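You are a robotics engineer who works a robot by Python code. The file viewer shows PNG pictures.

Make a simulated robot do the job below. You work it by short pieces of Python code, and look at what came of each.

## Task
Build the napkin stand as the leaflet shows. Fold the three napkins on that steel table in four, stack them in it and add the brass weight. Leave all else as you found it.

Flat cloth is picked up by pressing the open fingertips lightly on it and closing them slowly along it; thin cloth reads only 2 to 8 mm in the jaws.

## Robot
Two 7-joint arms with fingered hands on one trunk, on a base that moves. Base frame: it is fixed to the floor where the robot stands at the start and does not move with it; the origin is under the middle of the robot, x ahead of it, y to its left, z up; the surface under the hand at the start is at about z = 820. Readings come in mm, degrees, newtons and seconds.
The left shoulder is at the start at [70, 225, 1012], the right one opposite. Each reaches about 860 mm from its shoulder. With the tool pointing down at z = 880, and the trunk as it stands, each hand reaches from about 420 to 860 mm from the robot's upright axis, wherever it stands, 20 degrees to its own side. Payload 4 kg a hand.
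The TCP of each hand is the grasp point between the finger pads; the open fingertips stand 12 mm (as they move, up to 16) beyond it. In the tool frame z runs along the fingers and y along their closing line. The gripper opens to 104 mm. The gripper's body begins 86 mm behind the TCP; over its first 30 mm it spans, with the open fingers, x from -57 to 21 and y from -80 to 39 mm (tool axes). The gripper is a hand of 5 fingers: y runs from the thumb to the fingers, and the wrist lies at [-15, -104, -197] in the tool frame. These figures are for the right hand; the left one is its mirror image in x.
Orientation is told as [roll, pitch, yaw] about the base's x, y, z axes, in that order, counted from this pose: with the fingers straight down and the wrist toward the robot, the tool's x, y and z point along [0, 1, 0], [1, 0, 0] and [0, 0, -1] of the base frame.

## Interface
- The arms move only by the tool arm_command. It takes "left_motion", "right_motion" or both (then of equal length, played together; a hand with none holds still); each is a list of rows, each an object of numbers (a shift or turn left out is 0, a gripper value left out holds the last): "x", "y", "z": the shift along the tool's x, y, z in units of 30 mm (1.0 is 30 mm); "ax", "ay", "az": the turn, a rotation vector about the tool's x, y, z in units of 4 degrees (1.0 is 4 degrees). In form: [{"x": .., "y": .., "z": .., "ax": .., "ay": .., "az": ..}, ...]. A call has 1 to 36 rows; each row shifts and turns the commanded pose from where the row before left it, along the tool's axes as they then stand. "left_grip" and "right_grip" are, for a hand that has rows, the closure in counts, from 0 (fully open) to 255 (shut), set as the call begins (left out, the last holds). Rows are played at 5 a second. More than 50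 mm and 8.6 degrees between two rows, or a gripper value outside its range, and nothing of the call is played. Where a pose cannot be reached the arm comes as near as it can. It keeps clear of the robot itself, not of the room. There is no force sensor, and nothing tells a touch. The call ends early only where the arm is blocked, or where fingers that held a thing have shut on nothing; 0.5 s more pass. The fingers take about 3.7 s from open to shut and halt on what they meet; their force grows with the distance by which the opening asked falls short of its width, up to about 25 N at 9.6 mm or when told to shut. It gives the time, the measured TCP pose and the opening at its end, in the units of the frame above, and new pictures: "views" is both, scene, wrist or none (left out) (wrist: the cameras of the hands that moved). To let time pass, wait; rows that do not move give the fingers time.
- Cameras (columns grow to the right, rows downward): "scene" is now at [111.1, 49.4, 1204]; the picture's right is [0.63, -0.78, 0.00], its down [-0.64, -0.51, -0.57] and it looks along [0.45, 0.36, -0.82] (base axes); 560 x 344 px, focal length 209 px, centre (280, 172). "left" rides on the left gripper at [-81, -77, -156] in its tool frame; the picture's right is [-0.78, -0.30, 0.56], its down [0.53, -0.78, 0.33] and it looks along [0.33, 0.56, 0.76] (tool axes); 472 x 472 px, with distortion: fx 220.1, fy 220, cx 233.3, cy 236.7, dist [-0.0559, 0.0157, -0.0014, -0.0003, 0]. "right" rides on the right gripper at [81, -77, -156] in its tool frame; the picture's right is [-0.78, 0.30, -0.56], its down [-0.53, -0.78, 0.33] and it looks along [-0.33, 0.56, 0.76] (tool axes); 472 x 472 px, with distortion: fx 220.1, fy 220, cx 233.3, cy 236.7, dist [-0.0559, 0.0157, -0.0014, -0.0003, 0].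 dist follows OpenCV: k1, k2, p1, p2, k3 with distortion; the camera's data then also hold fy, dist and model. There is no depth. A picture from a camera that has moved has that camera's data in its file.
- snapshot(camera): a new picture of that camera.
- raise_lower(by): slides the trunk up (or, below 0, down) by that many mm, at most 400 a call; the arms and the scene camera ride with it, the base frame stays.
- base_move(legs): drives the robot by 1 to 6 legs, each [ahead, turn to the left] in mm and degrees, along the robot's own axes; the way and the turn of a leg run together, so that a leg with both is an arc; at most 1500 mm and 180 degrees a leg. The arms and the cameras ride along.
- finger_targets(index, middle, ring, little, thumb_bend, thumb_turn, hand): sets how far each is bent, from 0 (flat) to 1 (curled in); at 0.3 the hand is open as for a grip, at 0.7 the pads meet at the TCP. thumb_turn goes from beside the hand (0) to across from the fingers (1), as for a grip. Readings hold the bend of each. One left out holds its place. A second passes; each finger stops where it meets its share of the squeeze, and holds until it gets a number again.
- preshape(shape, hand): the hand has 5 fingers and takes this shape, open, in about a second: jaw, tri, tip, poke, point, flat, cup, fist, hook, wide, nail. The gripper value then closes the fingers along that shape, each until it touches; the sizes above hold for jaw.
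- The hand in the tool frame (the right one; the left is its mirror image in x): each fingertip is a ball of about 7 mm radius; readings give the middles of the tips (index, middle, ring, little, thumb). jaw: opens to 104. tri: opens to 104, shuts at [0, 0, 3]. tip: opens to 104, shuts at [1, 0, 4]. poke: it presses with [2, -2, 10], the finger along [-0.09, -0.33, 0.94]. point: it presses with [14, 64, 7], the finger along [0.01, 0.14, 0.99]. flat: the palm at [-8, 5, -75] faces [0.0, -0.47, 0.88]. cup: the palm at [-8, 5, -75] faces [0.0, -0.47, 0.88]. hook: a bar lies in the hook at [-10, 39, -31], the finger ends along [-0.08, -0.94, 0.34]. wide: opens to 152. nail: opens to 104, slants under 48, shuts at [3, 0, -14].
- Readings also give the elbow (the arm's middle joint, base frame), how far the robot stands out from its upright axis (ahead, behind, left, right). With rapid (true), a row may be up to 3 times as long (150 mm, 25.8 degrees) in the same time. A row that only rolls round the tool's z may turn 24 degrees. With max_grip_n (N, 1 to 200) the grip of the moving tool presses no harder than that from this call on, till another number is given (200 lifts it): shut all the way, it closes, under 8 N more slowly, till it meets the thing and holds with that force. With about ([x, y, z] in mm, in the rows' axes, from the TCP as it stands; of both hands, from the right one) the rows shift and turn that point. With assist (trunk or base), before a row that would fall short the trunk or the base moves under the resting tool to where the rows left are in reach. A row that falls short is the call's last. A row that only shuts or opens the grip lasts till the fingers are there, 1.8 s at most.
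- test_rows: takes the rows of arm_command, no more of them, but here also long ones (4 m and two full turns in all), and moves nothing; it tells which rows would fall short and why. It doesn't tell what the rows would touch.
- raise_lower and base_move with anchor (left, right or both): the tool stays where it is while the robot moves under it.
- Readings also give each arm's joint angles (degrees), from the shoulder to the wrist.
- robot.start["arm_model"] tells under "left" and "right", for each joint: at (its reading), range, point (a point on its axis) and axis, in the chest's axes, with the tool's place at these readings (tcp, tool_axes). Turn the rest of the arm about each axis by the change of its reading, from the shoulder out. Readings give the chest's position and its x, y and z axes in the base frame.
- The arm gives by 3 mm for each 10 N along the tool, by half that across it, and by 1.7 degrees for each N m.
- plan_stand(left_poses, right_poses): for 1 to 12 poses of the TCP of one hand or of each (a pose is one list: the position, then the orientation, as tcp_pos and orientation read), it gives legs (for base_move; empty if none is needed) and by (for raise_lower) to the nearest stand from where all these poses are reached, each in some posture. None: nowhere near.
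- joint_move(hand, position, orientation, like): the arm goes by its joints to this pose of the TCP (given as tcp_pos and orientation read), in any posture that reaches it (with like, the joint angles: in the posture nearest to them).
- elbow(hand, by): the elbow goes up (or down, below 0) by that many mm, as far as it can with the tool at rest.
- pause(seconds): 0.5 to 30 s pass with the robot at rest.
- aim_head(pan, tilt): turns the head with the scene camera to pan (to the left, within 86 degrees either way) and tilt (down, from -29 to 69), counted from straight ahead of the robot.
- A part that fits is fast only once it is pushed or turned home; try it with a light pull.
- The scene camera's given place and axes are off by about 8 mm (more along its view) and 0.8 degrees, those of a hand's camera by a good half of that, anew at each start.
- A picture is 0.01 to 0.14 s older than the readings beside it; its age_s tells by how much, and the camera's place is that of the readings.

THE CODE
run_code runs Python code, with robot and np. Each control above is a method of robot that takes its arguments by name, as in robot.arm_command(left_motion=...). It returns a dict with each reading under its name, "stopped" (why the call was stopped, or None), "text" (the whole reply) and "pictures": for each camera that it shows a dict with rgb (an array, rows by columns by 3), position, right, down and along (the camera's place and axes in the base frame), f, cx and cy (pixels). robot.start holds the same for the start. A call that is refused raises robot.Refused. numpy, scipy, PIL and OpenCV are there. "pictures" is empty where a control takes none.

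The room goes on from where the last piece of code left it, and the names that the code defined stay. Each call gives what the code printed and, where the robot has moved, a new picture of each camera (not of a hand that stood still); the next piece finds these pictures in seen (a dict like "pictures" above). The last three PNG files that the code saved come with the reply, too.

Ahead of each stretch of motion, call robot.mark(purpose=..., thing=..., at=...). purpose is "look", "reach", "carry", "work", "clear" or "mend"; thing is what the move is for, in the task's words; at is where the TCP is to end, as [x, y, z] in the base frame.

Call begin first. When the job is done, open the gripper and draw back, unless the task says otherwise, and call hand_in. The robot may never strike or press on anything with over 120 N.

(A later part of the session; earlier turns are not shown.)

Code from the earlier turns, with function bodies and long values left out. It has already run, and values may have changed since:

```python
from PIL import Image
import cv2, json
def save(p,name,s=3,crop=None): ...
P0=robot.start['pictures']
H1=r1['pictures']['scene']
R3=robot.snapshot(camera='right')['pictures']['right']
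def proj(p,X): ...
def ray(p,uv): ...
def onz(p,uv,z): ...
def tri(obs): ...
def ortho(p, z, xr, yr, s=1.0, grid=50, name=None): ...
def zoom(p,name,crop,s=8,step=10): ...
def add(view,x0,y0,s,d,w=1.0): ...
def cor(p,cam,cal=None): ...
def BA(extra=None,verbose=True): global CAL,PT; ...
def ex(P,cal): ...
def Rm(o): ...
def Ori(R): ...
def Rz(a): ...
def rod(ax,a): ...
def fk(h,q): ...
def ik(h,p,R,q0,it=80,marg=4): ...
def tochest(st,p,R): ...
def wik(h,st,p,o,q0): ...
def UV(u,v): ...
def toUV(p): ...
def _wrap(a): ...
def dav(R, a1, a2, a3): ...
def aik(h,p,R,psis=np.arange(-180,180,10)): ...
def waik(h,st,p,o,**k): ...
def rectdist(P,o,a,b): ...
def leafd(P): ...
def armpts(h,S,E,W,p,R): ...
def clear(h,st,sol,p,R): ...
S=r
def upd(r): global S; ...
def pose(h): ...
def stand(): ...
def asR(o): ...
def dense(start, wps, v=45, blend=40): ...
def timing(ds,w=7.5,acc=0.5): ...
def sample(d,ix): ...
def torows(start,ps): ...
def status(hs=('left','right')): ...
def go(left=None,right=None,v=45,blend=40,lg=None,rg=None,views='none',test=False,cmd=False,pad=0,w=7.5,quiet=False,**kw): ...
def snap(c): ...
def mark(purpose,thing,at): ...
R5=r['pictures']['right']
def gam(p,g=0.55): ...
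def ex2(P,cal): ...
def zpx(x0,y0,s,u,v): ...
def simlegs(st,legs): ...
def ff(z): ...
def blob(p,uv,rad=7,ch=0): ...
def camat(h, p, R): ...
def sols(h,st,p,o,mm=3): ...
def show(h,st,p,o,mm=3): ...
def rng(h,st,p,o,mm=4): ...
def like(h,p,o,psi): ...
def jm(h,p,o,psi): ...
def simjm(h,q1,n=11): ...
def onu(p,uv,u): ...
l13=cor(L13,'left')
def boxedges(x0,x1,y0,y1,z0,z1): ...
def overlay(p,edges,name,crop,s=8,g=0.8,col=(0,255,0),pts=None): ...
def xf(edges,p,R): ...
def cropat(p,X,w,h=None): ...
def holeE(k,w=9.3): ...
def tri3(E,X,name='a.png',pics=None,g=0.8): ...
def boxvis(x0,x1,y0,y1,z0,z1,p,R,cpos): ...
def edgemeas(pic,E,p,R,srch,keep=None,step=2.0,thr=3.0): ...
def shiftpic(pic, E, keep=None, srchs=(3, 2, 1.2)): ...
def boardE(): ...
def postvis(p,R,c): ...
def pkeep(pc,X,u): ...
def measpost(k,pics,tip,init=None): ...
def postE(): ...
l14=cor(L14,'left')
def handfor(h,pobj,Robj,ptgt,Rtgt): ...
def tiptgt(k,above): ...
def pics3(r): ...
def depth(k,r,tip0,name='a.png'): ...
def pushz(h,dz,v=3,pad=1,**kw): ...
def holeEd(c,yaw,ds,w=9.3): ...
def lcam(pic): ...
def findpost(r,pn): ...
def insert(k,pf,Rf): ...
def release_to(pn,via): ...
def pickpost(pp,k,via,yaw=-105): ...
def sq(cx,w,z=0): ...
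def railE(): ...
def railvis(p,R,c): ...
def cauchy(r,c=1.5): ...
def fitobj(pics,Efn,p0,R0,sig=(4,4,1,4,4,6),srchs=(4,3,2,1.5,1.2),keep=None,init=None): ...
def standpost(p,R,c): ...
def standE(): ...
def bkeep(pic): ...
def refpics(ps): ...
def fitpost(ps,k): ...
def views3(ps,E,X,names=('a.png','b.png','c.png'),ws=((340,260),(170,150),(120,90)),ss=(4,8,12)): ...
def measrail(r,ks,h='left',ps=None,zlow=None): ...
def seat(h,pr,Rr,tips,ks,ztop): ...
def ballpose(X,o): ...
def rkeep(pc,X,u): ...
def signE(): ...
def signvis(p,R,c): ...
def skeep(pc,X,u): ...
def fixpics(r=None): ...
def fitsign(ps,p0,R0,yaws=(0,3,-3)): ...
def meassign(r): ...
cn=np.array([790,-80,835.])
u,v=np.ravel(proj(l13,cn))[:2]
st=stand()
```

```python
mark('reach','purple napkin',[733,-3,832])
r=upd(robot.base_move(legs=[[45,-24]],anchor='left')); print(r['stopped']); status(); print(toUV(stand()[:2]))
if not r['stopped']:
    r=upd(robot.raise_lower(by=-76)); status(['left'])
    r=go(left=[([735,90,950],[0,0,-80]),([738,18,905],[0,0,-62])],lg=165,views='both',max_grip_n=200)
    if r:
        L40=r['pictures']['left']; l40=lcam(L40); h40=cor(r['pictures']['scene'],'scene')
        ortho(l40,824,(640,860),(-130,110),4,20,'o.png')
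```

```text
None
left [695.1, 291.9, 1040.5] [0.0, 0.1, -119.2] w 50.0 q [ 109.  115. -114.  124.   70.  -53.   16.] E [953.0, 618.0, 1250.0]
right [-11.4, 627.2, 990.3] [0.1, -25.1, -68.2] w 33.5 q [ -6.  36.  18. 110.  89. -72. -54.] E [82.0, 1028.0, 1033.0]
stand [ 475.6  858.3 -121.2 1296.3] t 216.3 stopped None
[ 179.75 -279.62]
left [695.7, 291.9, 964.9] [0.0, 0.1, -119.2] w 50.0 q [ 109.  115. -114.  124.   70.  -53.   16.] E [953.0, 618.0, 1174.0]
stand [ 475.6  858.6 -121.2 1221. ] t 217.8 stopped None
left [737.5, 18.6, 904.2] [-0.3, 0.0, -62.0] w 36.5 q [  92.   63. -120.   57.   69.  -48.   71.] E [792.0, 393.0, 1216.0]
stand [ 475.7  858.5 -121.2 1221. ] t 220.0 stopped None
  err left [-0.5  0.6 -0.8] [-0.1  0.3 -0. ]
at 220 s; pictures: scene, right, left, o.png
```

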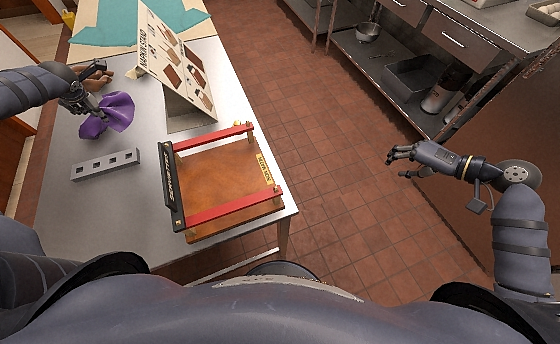

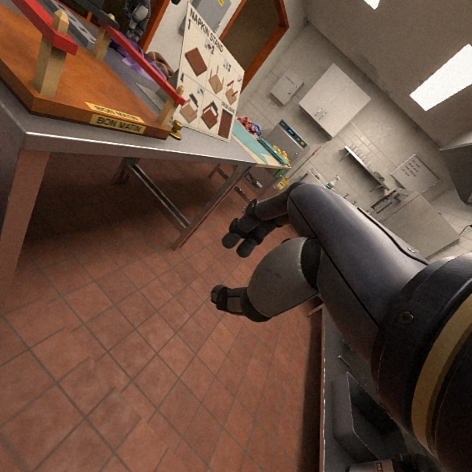

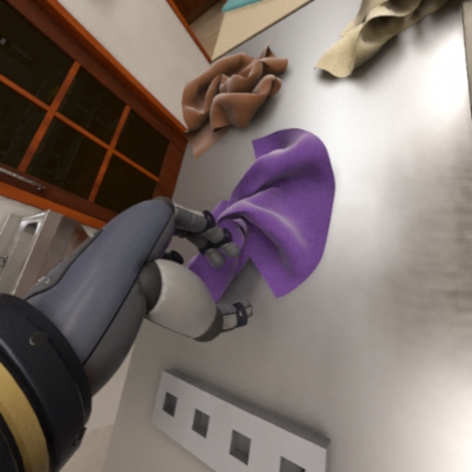

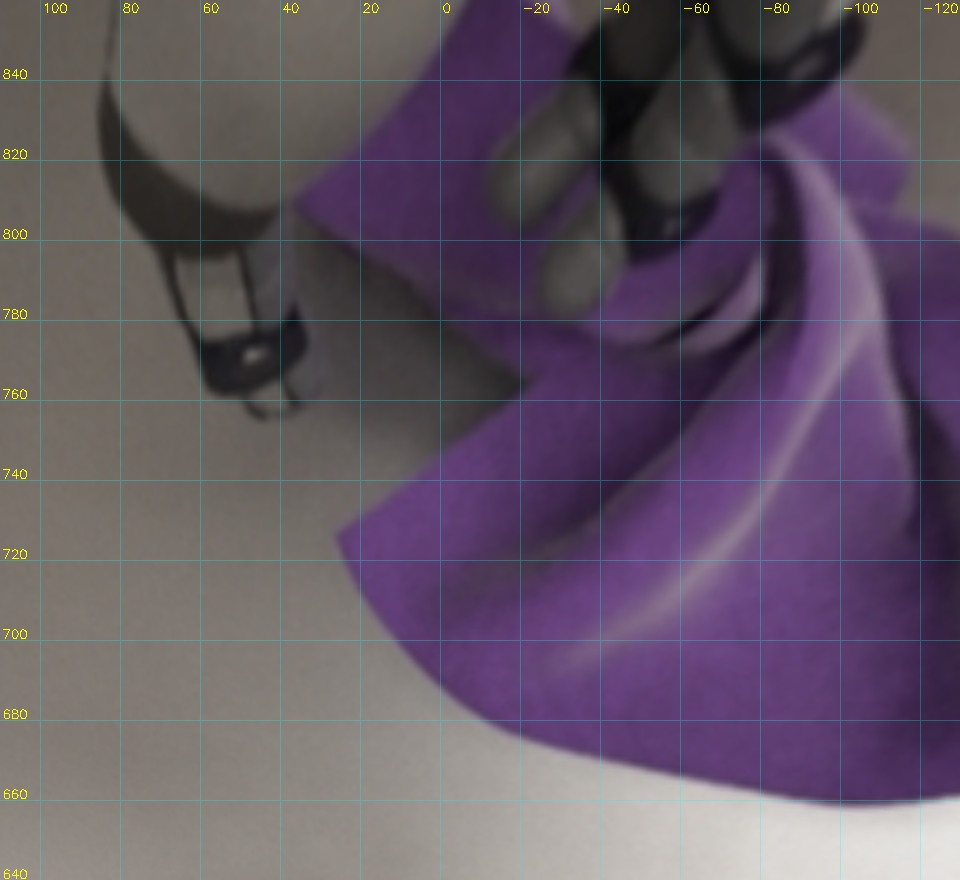

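```python
mark('reach','purple napkin corner',[736,-14,830.5])
r=go(left=[([736,-14,850],[0,0,-58],30),([736,-14,830.5],None,8)],blend=10,pad=1,views='wrist')
print(S['left_fingertips'])
L41=r['pictures']['left']
r=upd(robot.arm_command(left_motion=[{'x':0}]*9,left_grip=255,max_grip_n=7,views='wrist')); status(['left']); print(S['left_fingertips'])
L42=r['pictures']['left']
Image.fromarray(np.hstack([cv2.resize(x['rgb'][170:340,170:340],None,fx=4,fy=4,interpolation=cv2.INTER_CUBIC) for x in (L41,L42)])).save('a.png')
```

```text
left [736.2, -14.8, 833.2] [0.2, -0.2, -57.8] w 36.5 q [  74.   46. -112.   25.   82.  -41.   60.] E [706.0, 369.0, 1147.0]
stand [ 475.2  859.1 -121.2 1221. ] t 222.0 stopped None
  err left [ 0.2 -0.8  2.7] [-0.1 -0.3  0.2]
[[-9.3, 25.4, 3.5], [9.4, 24.6, 4.1], [25.3, -7.2, -55.2], [35.6, -9.2, -62.2], [-1.0, -26.8, 3.3]]
left [735.3, -14.2, 833.5] [0.2, 0.0, -57.9] w 0.0 q [  74.   46. -112.   25.   82.  -41.   60.] E [706.0, 369.0, 1147.0]
stand [ 475.1  859.3 -121.2 1221. ] t 226.2 stopped None
[[-10.6, 2.8, 4.4], [9.1, 3.4, 3.5], [25.0, -4.3, -65.4], [37.0, -5.3, -71.0], [1.1, -8.6, 3.5]]
at 226 s; pictures: scene, left, a.png
```

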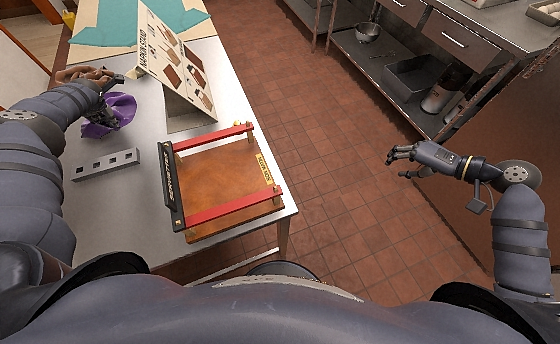

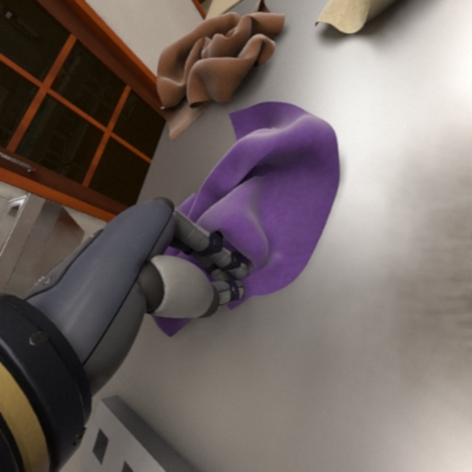

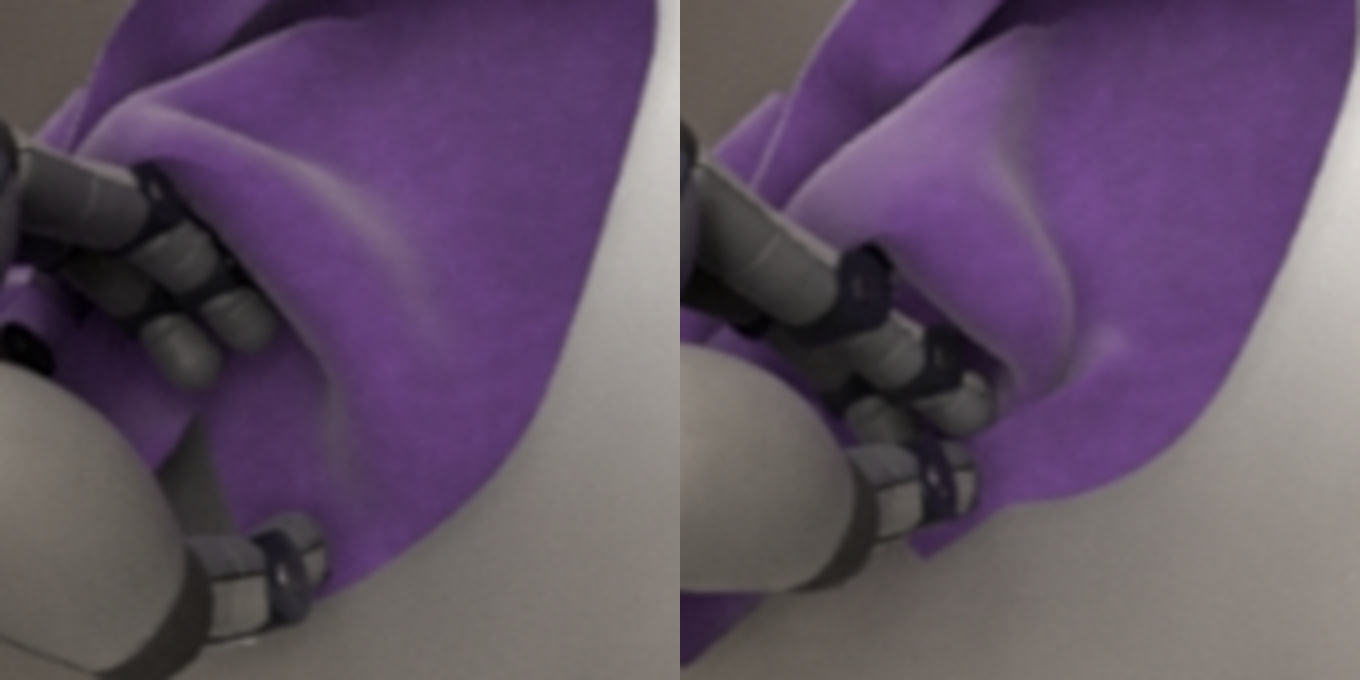

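```python
mark('carry','purple napkin',[735,-10,890])
r=go(left=[([735,-10,890],None,15)],views='both')
L43=r['pictures']['left']; print(S['left_fingertips'])
save(L43,'a.png',4,crop=(140,120,360,340))
```

```text
left [734.3, -10.5, 886.9] [0.2, 0.1, -57.9] w 0.0 q [  86.   53. -119.   40.   78.  -46.   66.] E [741.0, 371.0, 1195.0]
stand [ 475.4  858.3 -121.2 1220.6] t 228.1 stopped None
  err left [-0.7 -0.5 -3.1] [ 0.1  0.1 -0. ]
[[-9.6, 2.2, 3.7], [9.1, 3.4, 3.5], [25.0, -4.3, -65.4], [37.0, -5.3, -71.0], [1.5, -7.0, 4.0]]
at 228 s; pictures: scene, left, a.png
```

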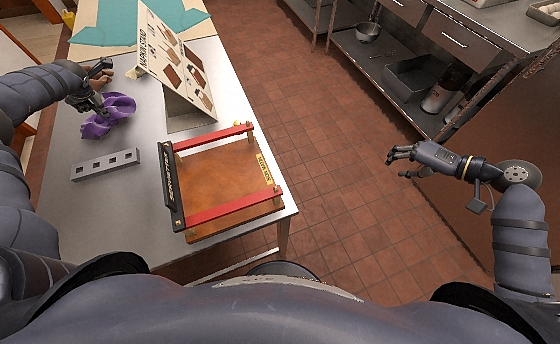

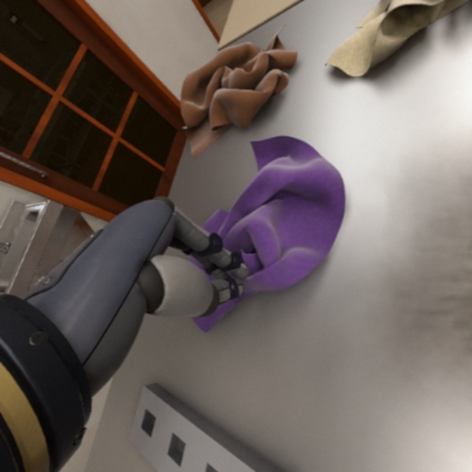

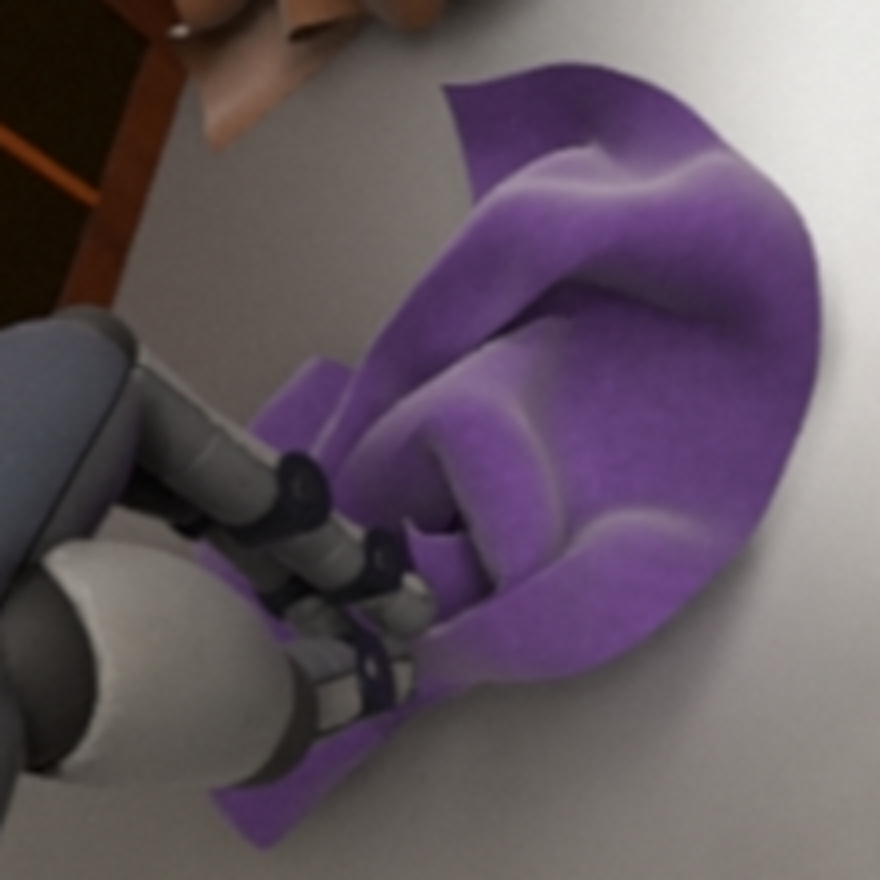

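```python
def P3(u,v,z): return np.array([*UV(u,v)[:2],z],float)
def best(h,st,p,o):
    out,d=sols(h,st,p,o,3)
    if not out: return 'd=%d NONE'%d
    return 'd=%d '%d+' '.join('%d:%s'%(x[0],clear(h,st,x,p,asR(o))[2]) if h=='left' else '%d'%x[0] for x in out[::2])
for u0,hd in ((180,-81),(180,-88),(215,-81)):
    s2=[*UV(u0,-280)[:2],hd,1300]; print(u0,hd)
    for h,k in (('left',[(705,40,833,-105,0),(705,330,930,-105,-20),(705,0,1180,-105,-30),(705,110,833,-184,0),(390,110,833,-184,0),(520,200,1350,-120,-40)]),('right',[(390,40,833,-85,0),(390,330,930,-85,-20),(390,0,1180,-85,-30),(480,110,833,-5,0),(480,110,833,-95,0),(100,165,860,-5,0)])):
        for u,v,z,yw,pt in k: print('  ',h,(u,v,z,yw,pt),best(h,s2,P3(u,v,z),[0,pt,yw]))
print(Rm([0,-30,-90]).round(2))
```

```text
180 -81
   left (705, 40, 833, -105, 0) d=468 -20:57 0:57 20:57 40:57 60:57 80:57 100:56 120:35
   left (705, 330, 930, -105, -20) d=591 -20:46 0:46 20:46 40:46 60:46 80:46 100:46 140:46
   left (705, 0, 1180, -105, -30) d=348 0:42 20:42 40:42 60:42
   left (705, 110, 833, -184, 0) d=616 -20:-13 0:-13 20:-13 40:-13 60:-13 80:-13 100:-13 120:-13
   left (390, 110, 833, -184, 0) d=479 -10:301 10:301 30:235 50:175 70:131 90:110 110:115 130:144
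   left (520, 200, 1350, -120, -40) d=376 -10:173 10:158 30:96 50:52 70:32 90:38
   right (390, 40, 833, -85, 0) d=476 -20 0 20 40 60 80 100
   right (390, 330, 930, -85, -20) d=541 0 20 40 60 80 100 120 140
   right (390, 0, 1180, -85, -30) d=366 NONE
   right (480, 110, 833, -5, 0) d=558 0 20 40 60 80 100 120
   right (480, 110, 833, -95, 0) d=581 NONE
   right (100, 165, 860, -5, 0) d=416 -20 0 20 40 60 80 100 120
180 -88
   left (705, 40, 833, -105, 0) d=459 -20:57 0:57 20:57 40:57 60:57 80:57 100:57 120:41
   left (705, 330, 930, -105, -20) d=572 -20:46 0:46 20:46 40:46 60:46 80:46 100:46
   left (705, 0, 1180, -105, -30) d=346 0:42 20:42 40:42 60:42
   left (705, 110, 833, -184, 0) d=601 20:-13 40:-13 60:-13 80:-13 100:-13 120:-13
   left (390, 110, 833, -184, 0) d=457 0:301 20:273 40:202 60:146 80:110 100:100 120:116
   left (520, 200, 1350, -120, -40) d=357 -10:173 10:150 30:91 50:50 70:34 80:35
   right (390, 40, 833, -85, 0) d=492 -10 10 30 50 70 90
   right (390, 330, 930, -85, -20) d=566 10 30 50 70 90 110 130
   right (390, 0, 1180, -85, -30) d=379 NONE
   right (480, 110, 833, -5, 0) d=580 20 40 60 80 100
   right (480, 110, 833, -95, 0) d=600 NONE
   right (100, 165, 860, -5, 0) d=438 -20 0 20 40 60 80 100 120
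215 -81
   left (705, 40, 833, -105, 0) d=445 -20:57 0:57 20:57 40:57 60:57 80:57 100:21 120:0
   left (705, 330, 930, -105, -20) d=572 -20:46 0:46 20:46 40:46 60:46 80:46 100:46 130:46
   left (705, 0, 1180, -105, -30) d=314 0:42 20:42 40:42 60:42
   left (705, 110, 833, -184, 0) d=594 10:-13 30:-13 50:-13 70:-13 90:-13 110:-13 130:-13
   left (390, 110, 833, -184, 0) d=475 -20:301 0:301 20:242 40:175 60:124 80:94 100:89 120:110
   left (520, 200, 1350, -120, -40) d=358 -10:173 10:141 30:73 50:24 70:0 90:4
   right (390, 40, 833, -85, 0) d=449 -20 0 20 40 60 80 100
   right (390, 330, 930, -85, -20) d=518 -10 10 30 50 70 90 110 130
   right (390, 0, 1180, -85, -30) d=332 NONE
   right (480, 110, 833, -5, 0) d=533 -10 10 30 50 70 90 110 130
   right (480, 110, 833, -95, 0) d=552 10 30 50 70 90
   right (100, 165, 860, -5, 0) d=416 -10 10 30 50 70 90 110
[[ 1.    0.    0.  ]
 [ 0.   -0.87 -0.5 ]
 [ 0.    0.5  -0.87]]
at 228 s; pictures: none, as the robot has not moved
```

```python
mark('carry','purple napkin',[715,60,1345])
pr_,Rr__=pose('right')
r=go(left=[([733,0,1050],[0,-10,-70]),([722,45,1265],[0,-35,-92])],right=[(pr_+[0,0,50],None),(pr_+[0,0,110],None)],v=38,cmd=True if False else False)
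if r:
    r=upd(robot.raise_lower(by=80))
    r=upd(robot.aim_head(pan=35,tilt=28)); status()
    save(r['pictures']['scene'],'a.png',2)
```

```text
left [721.7, 45.2, 1265.6] [0.3, -35.3, -92.3] w 0.0 q [ 127.   87. -103.   92.   51.  -54.   40.] E [895.0, 484.0, 1239.0]
right [-11.6, 626.9, 1023.7] [0.1, -25.1, -68.2] w 33.5 q [  1.  45.  22. 118.  93. -77. -38.] E [31.0, 1018.0, 991.0]
stand [ 475.2  858.1 -121.2 1219.4] t 231.1 stopped None
  err left [-0.3  0.2  0.6] [-0.3 -0.2 -0.1]
  err right [-0.5  0.1 -0.4] [ 0. -0. -0.]
left [721.9, 45.1, 1344.9] [0.3, -35.2, -92.2] w 0.0 q [ 133.   87. -109.   92.   51.  -53.   40.] E [896.0, 484.0, 1322.0]
right [-11.9, 627.0, 1104.0] [0.1, -25.1, -68.2] w 33.5 q [  1.  44.  22. 117.  93. -77. -38.] E [32.0, 1017.0, 1070.0]
stand [ 475.5  858.2 -121.2 1300.4] t 234.7 stopped None
at 235 s; pictures: scene, right, left, a.png
```

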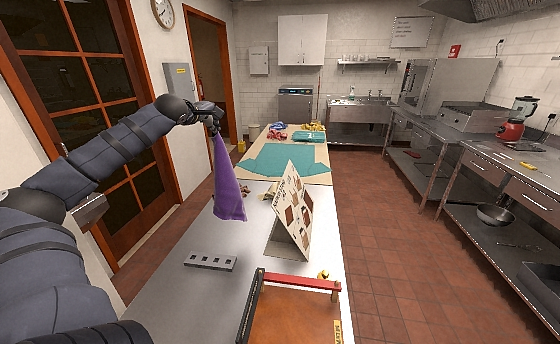

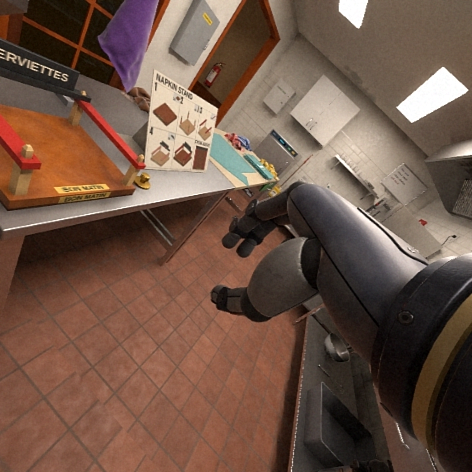

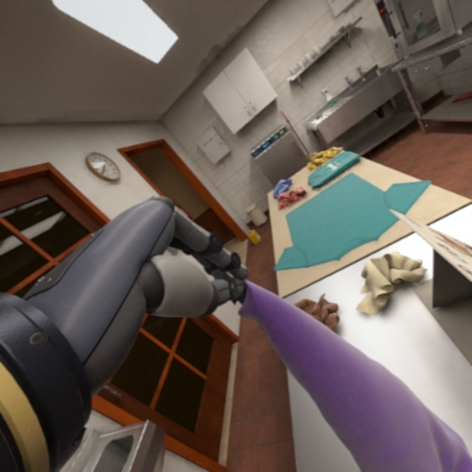

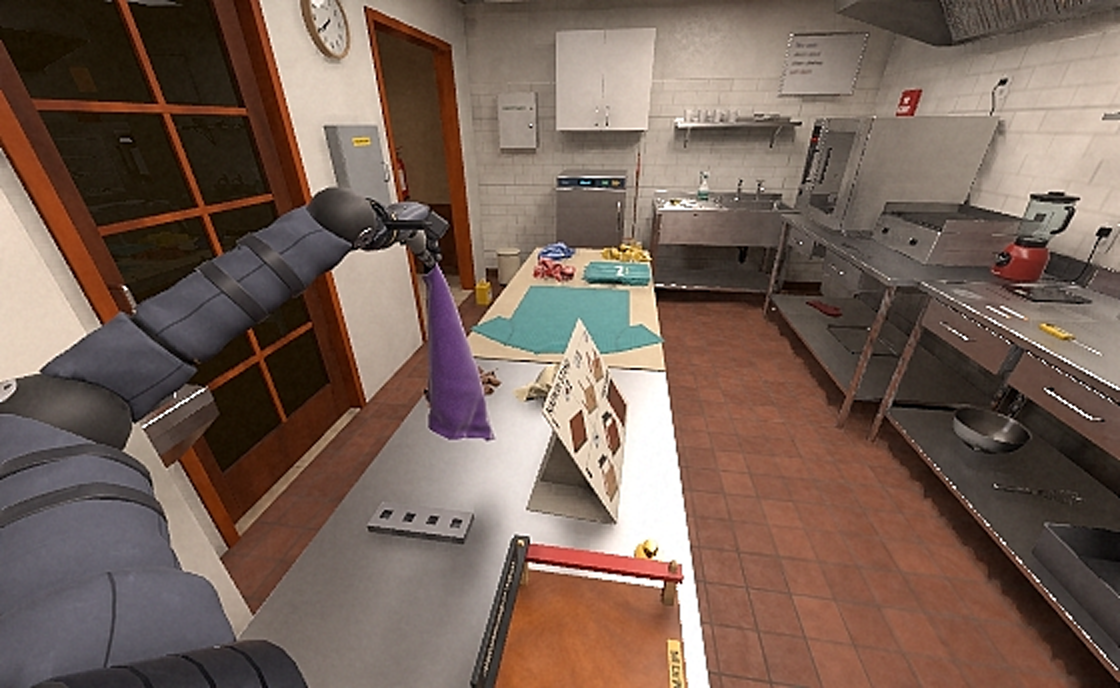

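```python
pics=fixpics(); Lc,Rc,Hc=pics
a=zoom(Hc,None,(190,110,270,240),7); b=zoom(Rc,None,(80,0,180,110),8)
def hcat(ims,name):
    H=max(i.shape[0] for i in ims)
    Image.fromarray(np.hstack([np.pad(i,((0,H-i.shape[0]),(0,4),(0,0))) for i in ims])).save(name)
hcat([a,b],'a.png')
```

```text
at 236 s; pictures: a.png
```

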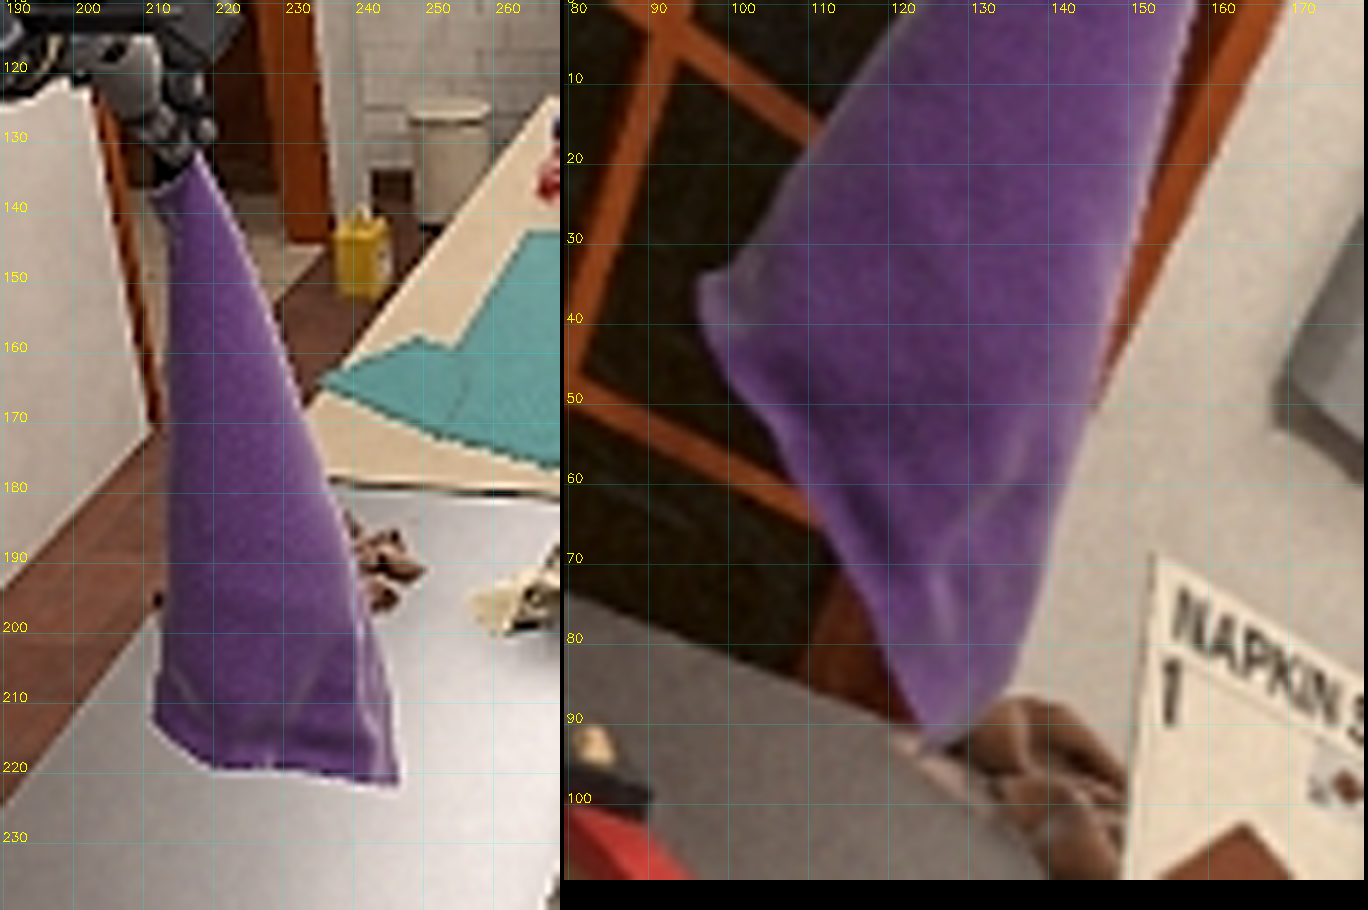

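```python
for a in [(246,221.5),(212,212),(219,219)]:
    for b in [(126,92),(96,35)]:
        print(a,b,tri([(Hc,a),(Rc,b)]))
print(Hc['position'],Rc['position'])
```

```text
(246, 221.5) (126, 92) (array([644.12,  44.49, 938.88]), [array([ 0.45, -0.63]), array([-0.94, -0.01])])
(246, 221.5) (96, 35) (array([ 607.43,  229.27, 1076.37]), [array([-3.32,  5.53]), array([8.35, 0.15])])
(212, 212) (126, 92) (array([ 857.91, -163.21,  843.46]), [array([ 4.72, -4.89]), array([-8.05, -1.1 ])])
(212, 212) (96, 35) (array([ 757.67,  112.64, 1033.05]), [array([-0.47,  0.63]), array([1. , 0.1])])
(219, 219) (126, 92) (array([786.37, -77.52, 873.21]), [array([ 5.26, -5.58]), array([-9.14, -1.29])])
(219, 219) (96, 35) (array([ 712.75,  156.49, 1042.05]), [array([ 0.07, -0.1 ]), array([-0.16, -0.02])])
[ 455.78  728.23 1544.25] [   7.17  787.72 1205.45]
at 236 s; pictures: none, as the robot has not moved
```

```python
p=P3(500,290,1335)
mark('carry','purple napkin',p)
r=go(left=[(p,[0,-35,-105])],v=35)
r=upd(robot.base_move(legs=[[0,40]],anchor='left')); print(r['stopped'])
r=upd(robot.aim_head(pan=14,tilt=45)); status()
print(toUV(stand()[:2]),toUV(np.array(S['left_elbow'][:2])))
save(r['pictures']['scene'],'a.png',2)
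```

```text
left [749.3, 265.4, 1335.1] [-0.3, -35.0, -104.8] w 0.0 q [143. 119. -90. 127.  72. -75.  18.] E [931.0, 599.0, 1188.0]
stand [ 475.5  858.3 -121.2 1300.4] t 237.8 stopped None
  err left [0.2 0.6 0.1] [0.1 0.2 0. ]
None
left [751.5, 265.5, 1335.8] [-0.4, -35.1, -104.5] w 0.0 q [ 125.   57. -110.  108.   64.  -33.   50.] E [998.0, 705.0, 1407.0]
right [252.3, 367.0, 1103.8] [0.1, -25.0, -28.1] w 33.5 q [  1.  45.  21. 117.  93. -77. -38.] E [34.0, 694.0, 1071.0]
stand [ 475.5  858.2  -81.  1300.5] t 246.2 stopped None
[ 179.66 -279.51] [ 712.77 -168.71]
at 246 s; pictures: scene, right, left, a.png
```

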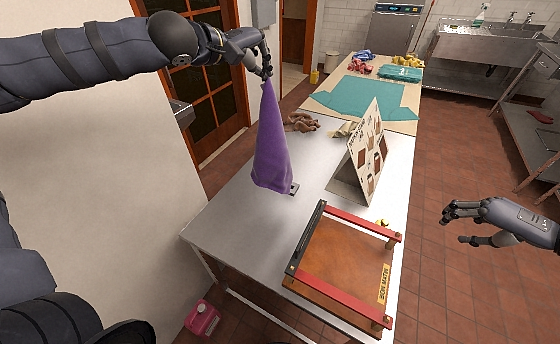

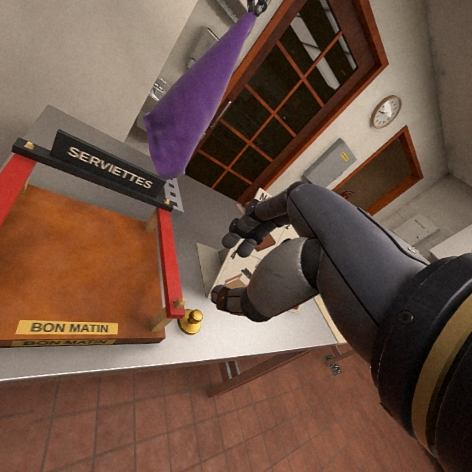

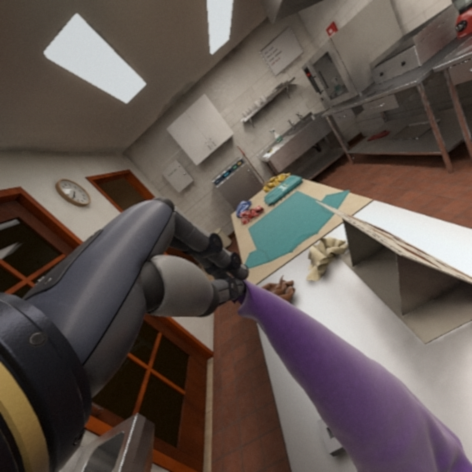

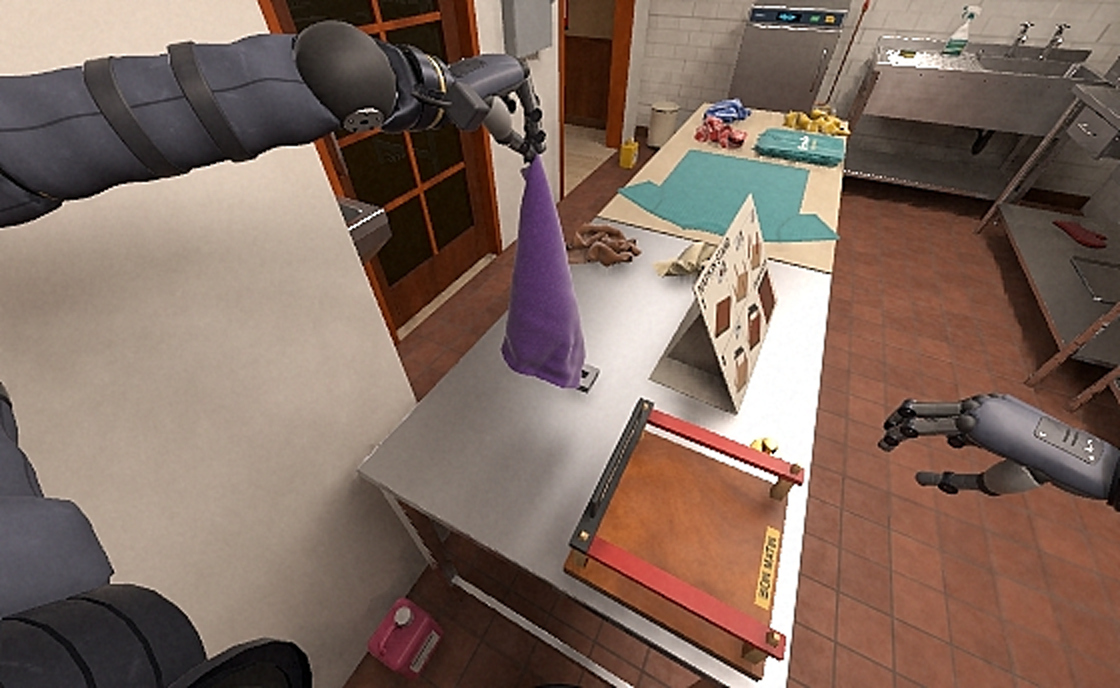

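```python
pics=fixpics(); Lc,Rc,Hc=pics
def bright(p,g=0.7):
    q=dict(p); q['rgb']=(255*(p['rgb']/255.)**g).astype(np.uint8); return q
a=zoom(bright(Hc),None,(240,110,310,205),9); b=zoom(bright(Rc),None,(130,75,225,190),8)
hcat([a,b],'a.png')
save(bright(Lc),'b.png',4,crop=(220,250,472,472))
```

```text
at 246 s; pictures: a.png, b.png
```

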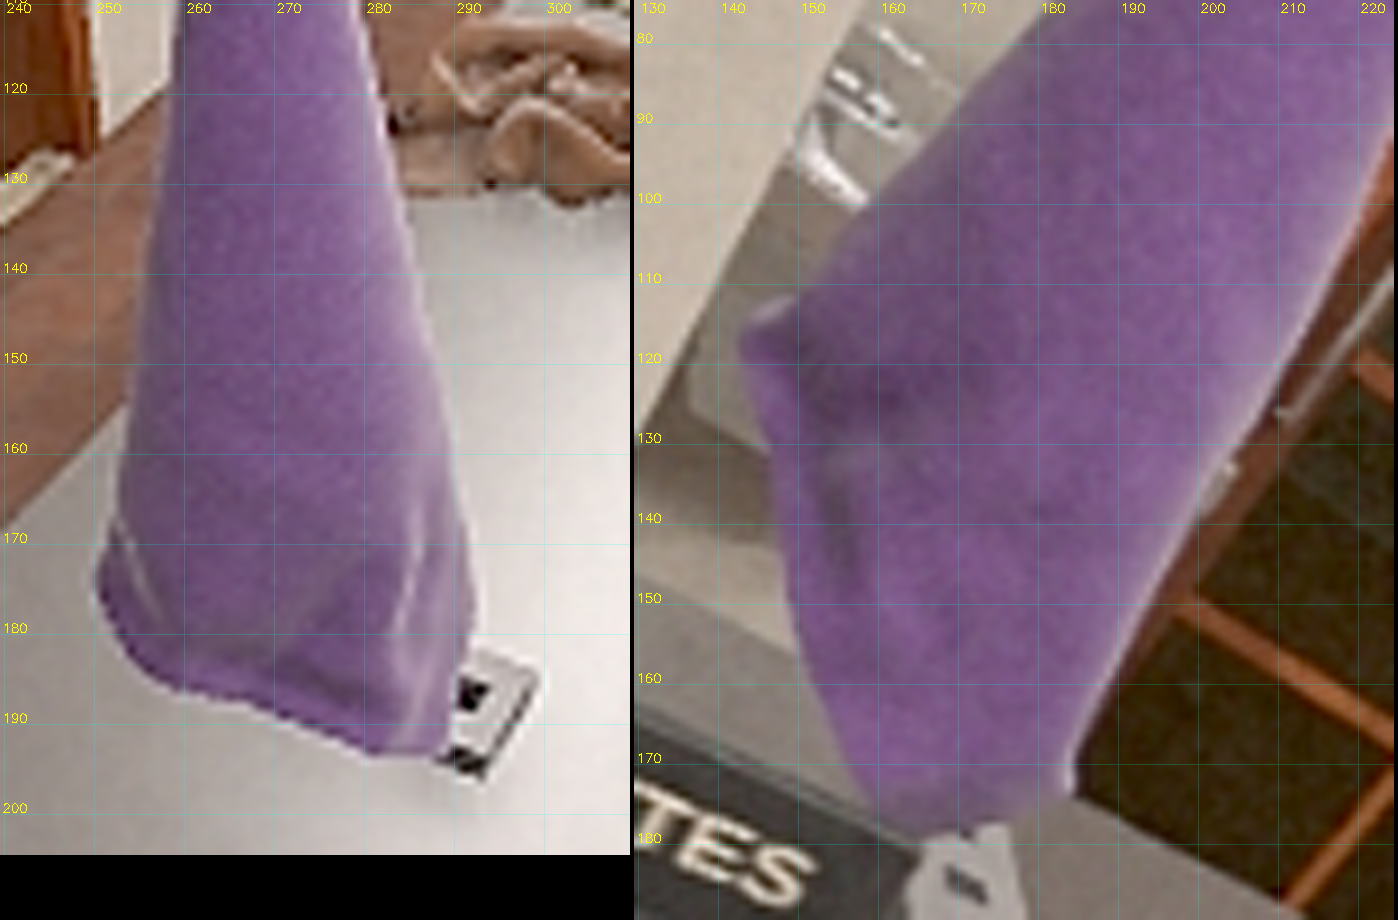

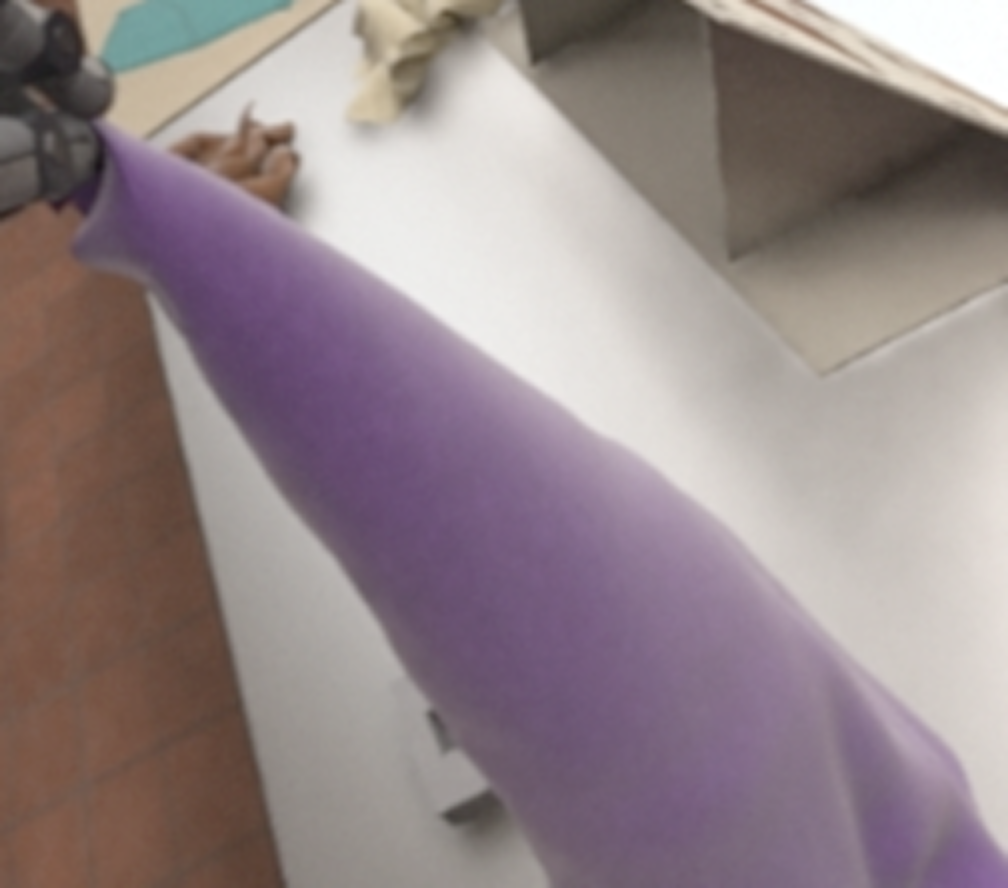

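```python
for a,b in [((289,193),(170,178)),((289,193),(185,174)),((292,178),(185,174)),((250,174),(143,115)),((258,186),(143,117)),((280,193),(158,170))]:
    X,e=tri([(Hc,a),(Rc,b)]); print(a,b,X.round(),toUV(X[:2]).round(),e,round(np.linalg.norm(X-pose('left')[0])))
st=stand()
for u,v,z in ((600,220,1335),(520,250,1335)):
  for yw in (-60,-40,-20,0,-150,-175,-200):
    print((u,v,z,yw),best('left',st,P3(u,v,z),[0,-35,yw]),'|',best('left',st,P3(u,v,z),[0,-10,yw]))
print([ (j['at'],j['range']) for j in robot.start['arm_model']['left']['joints']] if 'joints' in robot.start['arm_model']['left'] else robot.start['arm_model']['left'])
```

```text
(289, 193) (170, 178) [675. 256. 922.] [427. 305.] [array([ 1.43, -3.5 ]), array([-5.32,  0.48])] 421
(289, 193) (185, 174) [667. 250. 947.] [419. 311.] [array([ 4.38, -8.32]), array([-13.2 ,   0.19])] 398
(292, 178) (185, 174) [682. 216. 952.] [437. 344.] [array([ 0.72, -1.67]), array([-2.48,  0.3 ])] 393
(250, 174) (143, 115) [ 798.  332. 1011.] [544. 219.] [array([-1.12,  3.67]), array([ 5.03, -0.63])] 335
(258, 186) (143, 117) [ 753.  352. 1012.] [497. 202.] [array([ 0.14, -0.41]), array([-0.6 ,  0.04])] 335
(280, 193) (158, 170) [707. 275. 917.] [457. 284.] [array([ 0.56, -1.56]), array([-2.31,  0.25])] 421
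(600, 220, 1335, -60) d=351 -20:188 0:188 20:188 40:127 60:77 80:55 100:64 120:104 | d=436 60:86 80:71 100:84 120:122
(600, 220, 1335, -40) d=383 -10:195 10:195 110:106 130:153 | d=453 90:95 110:116 130:161
(600, 220, 1335, -20) d=438 -10:202 10:202 140:202 | d=485 -20:176 120:157 140:176
(600, 220, 1335, 0) d=504 0:208 | d=526 130:182
(600, 220, 1335, -150) d=542 0:23 20:23 40:23 60:23 80:23 | d=560 30:74 50:74 70:71 90:74 110:74
(600, 220, 1335, -175) d=618 40:-2 60:-2 80:-2 | d=612 60:58 80:58 100:58
(600, 220, 1335, -200) d=679 NONE | d=655 NONE
(520, 250, 1335, -60) d=368 -10:268 10:268 30:226 70:112 90:96 110:113 130:158 | d=447 70:122 90:112 110:129 130:172
(520, 250, 1335, -40) d=413 0:275 110:155 130:194 150:257 | d=472 100:146 120:172 140:221
(520, 250, 1335, -20) d=474 10:282 150:282 | d=509 120:203 140:245
(520, 250, 1335, 0) d=541 NONE | d=553 140:262
(520, 250, 1335, -150) d=516 -10:103 10:103 30:103 50:77 70:58 90:58 | d=545 20:154 40:123 60:98 80:89 100:100
(520, 250, 1335, -175) d=597 20:77 40:77 60:77 80:77 | d=599 50:138 70:133 90:133
(520, 250, 1335, -200) d=665 NONE | d=646 NONE
{'at': [6.77, 82.92, 37.88, 113.01, 87.06, -99.33, 18.55], 'range': [[-66.0, 170.0], [-23.0, 147.0], [-147.0, 147.0], [2.0, 144.0], [-164.0, 164.0], [-115.0, 115.0], [-172.0, 172.0]], 'point': [[69.8, 154.8, 0.1], [69.8, 224.8, 0.1], [71.2, 323.0, -12.0], [88.8, 553.8, -26.2], [159.1, 541.0, 45.5], [296.0, 473.9, 191.1], [329.0, 474.1, 147.2]], 'axis': [[0.0, -1.0, -0.0002], [0.993, 0.0, 0.1182], [-0.0146, -0.9924, 0.1221], [0.7023, -0.0971, -0.7052], [-0.6494, 0.3185, -0.6906], [-0.2552, -0.9467, -0.1967], [-0.6016, -0.0038, 0.7988]], 'slides': [False, False, False, False, False, False, False], 'tcp': [400.3, 459.9, -6.3], 'tool_axes': [[0.0011, 1.0, 0.0055], [1.0, -0.0011,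 -0.0003], [-0.0003, 0.0055, -1.0]]}
at 246 s; pictures: none, as the robot has not moved
```

```python
pL=P3(630,230,1345); pR=P3(400,110,1110)
for oL in ([0,-20,-25],[0,-30,-30],[0,-15,-15]):
    go(left=[(pL,oL)],right=[(pR,[0,-45,-55])],test=True)
print(best('right',st,pR,[0,-45,-55]))
cm=camat('right',pR,Rm([0,-45,-55])); print(cm['position'],proj(cm,np.array([P3(630,230,1020),P3(630,230,920),P3(630,230,1300)])))
```

```text
rows 12 TEST: every row is in reach
left fingertips at the last pose, as now bent (base frame): [[883.0, 305.0, 1342.0], [891.0, 321.0, 1342.0], [871.0, 349.0, 1406.0], [872.0, 361.0, 1410.0], [880.0, 318.0, 1339.0]]
right fingertips at the last pose, as now bent (base frame): [[683.0, 442.0, 1123.0], [668.0, 431.0, 1123.0], [618.0, 474.0, 1143.0], [606.0, 473.0, 1147.0], [655.0, 465.0, 1090.0]]
rows 11 TEST: every row is in reach
left fingertips at the last pose, as now bent (base frame): [[883.0, 306.0, 1343.0], [893.0, 321.0, 1343.0], [865.0, 355.0, 1400.0], [867.0, 368.0, 1404.0], [881.0, 318.0, 1338.0]]
right fingertips at the last pose, as now bent (base frame): [[683.0, 441.0, 1124.0], [668.0, 431.0, 1124.0], [618.0, 474.0, 1143.0], [606.0, 473.0, 1147.0], [655.0, 465.0, 1090.0]]
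rows 14 TEST: every row is in reach
left fingertips at the last pose, as now bent (base frame): [[884.0, 306.0, 1342.0], [890.0, 323.0, 1342.0], [870.0, 345.0, 1408.0], [870.0, 357.0, 1412.0], [879.0, 318.0, 1340.0]]
right fingertips at the last pose, as now bent (base frame): [[683.0, 441.0, 1124.0], [668.0, 431.0, 1124.0], [618.0, 474.0, 1143.0], [606.0, 473.0, 1147.0], [655.0, 465.0, 1090.0]]
d=323 -20 0 20 40 60 80 100 120 140
[ 632.38  634.4  1157.23] [[132.3  217.42]
 [104.01 260.14]
 [226.75  80.59]]
at 246 s; pictures: scene
```

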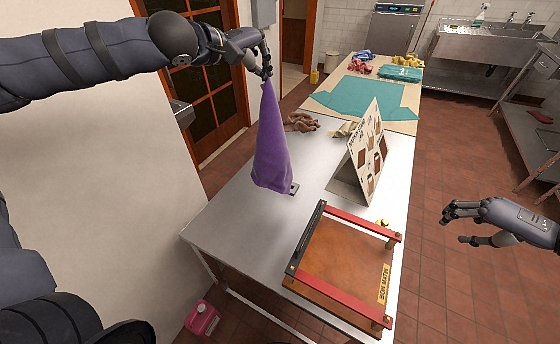

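```python
mark('reach','second corner of the purple napkin',pR)
r=go(left=[(pL,[0,-18,-20])],right=[(pR,[0,-45,-55])],pad=2,rg=110,views='both')
pics=fixpics(); Lc,Rc,Hc=pics
def around(p,X,w,h,s,g=0.7):
    u,v=proj(p,np.array(X,float))[0]; H,W=p['rgb'].shape[:2]
    x0=int(np.clip(u-w/2,0,W-w)); y0=int(np.clip(v-h/2,0,H-h))
    return zoom(bright(p,g),None,(x0,y0,x0+w,y0+h),s)
c=pose('left')[0]-[0,0,320]
hcat([around(Hc,c,70,100,9),around(Rc,c,110,130,7)],'a.png')
```

```text
left [883.5, 315.0, 1345.4] [0.1, -18.2, -20.0] w 0.0 q [ 130.   35. -113.   89.   67. -107.   98.] E [917.0, 636.0, 1474.0]
right [663.6, 452.3, 1110.0] [0.1, -45.0, -55.1] w 57.8 q [  9.  -2. -57. 127. -34. -61.  30.] E [303.0, 695.0, 977.0]
stand [ 475.5  858.2  -81.  1300.1] t 250.0 stopped None
  err left [-0.   0.8  0.4] [ 0.  -0.2  0. ]
  err right [-0.3  0.   0. ] [ 0.  -0.1 -0. ]
at 252 s; pictures: scene, right, left, a.png
```

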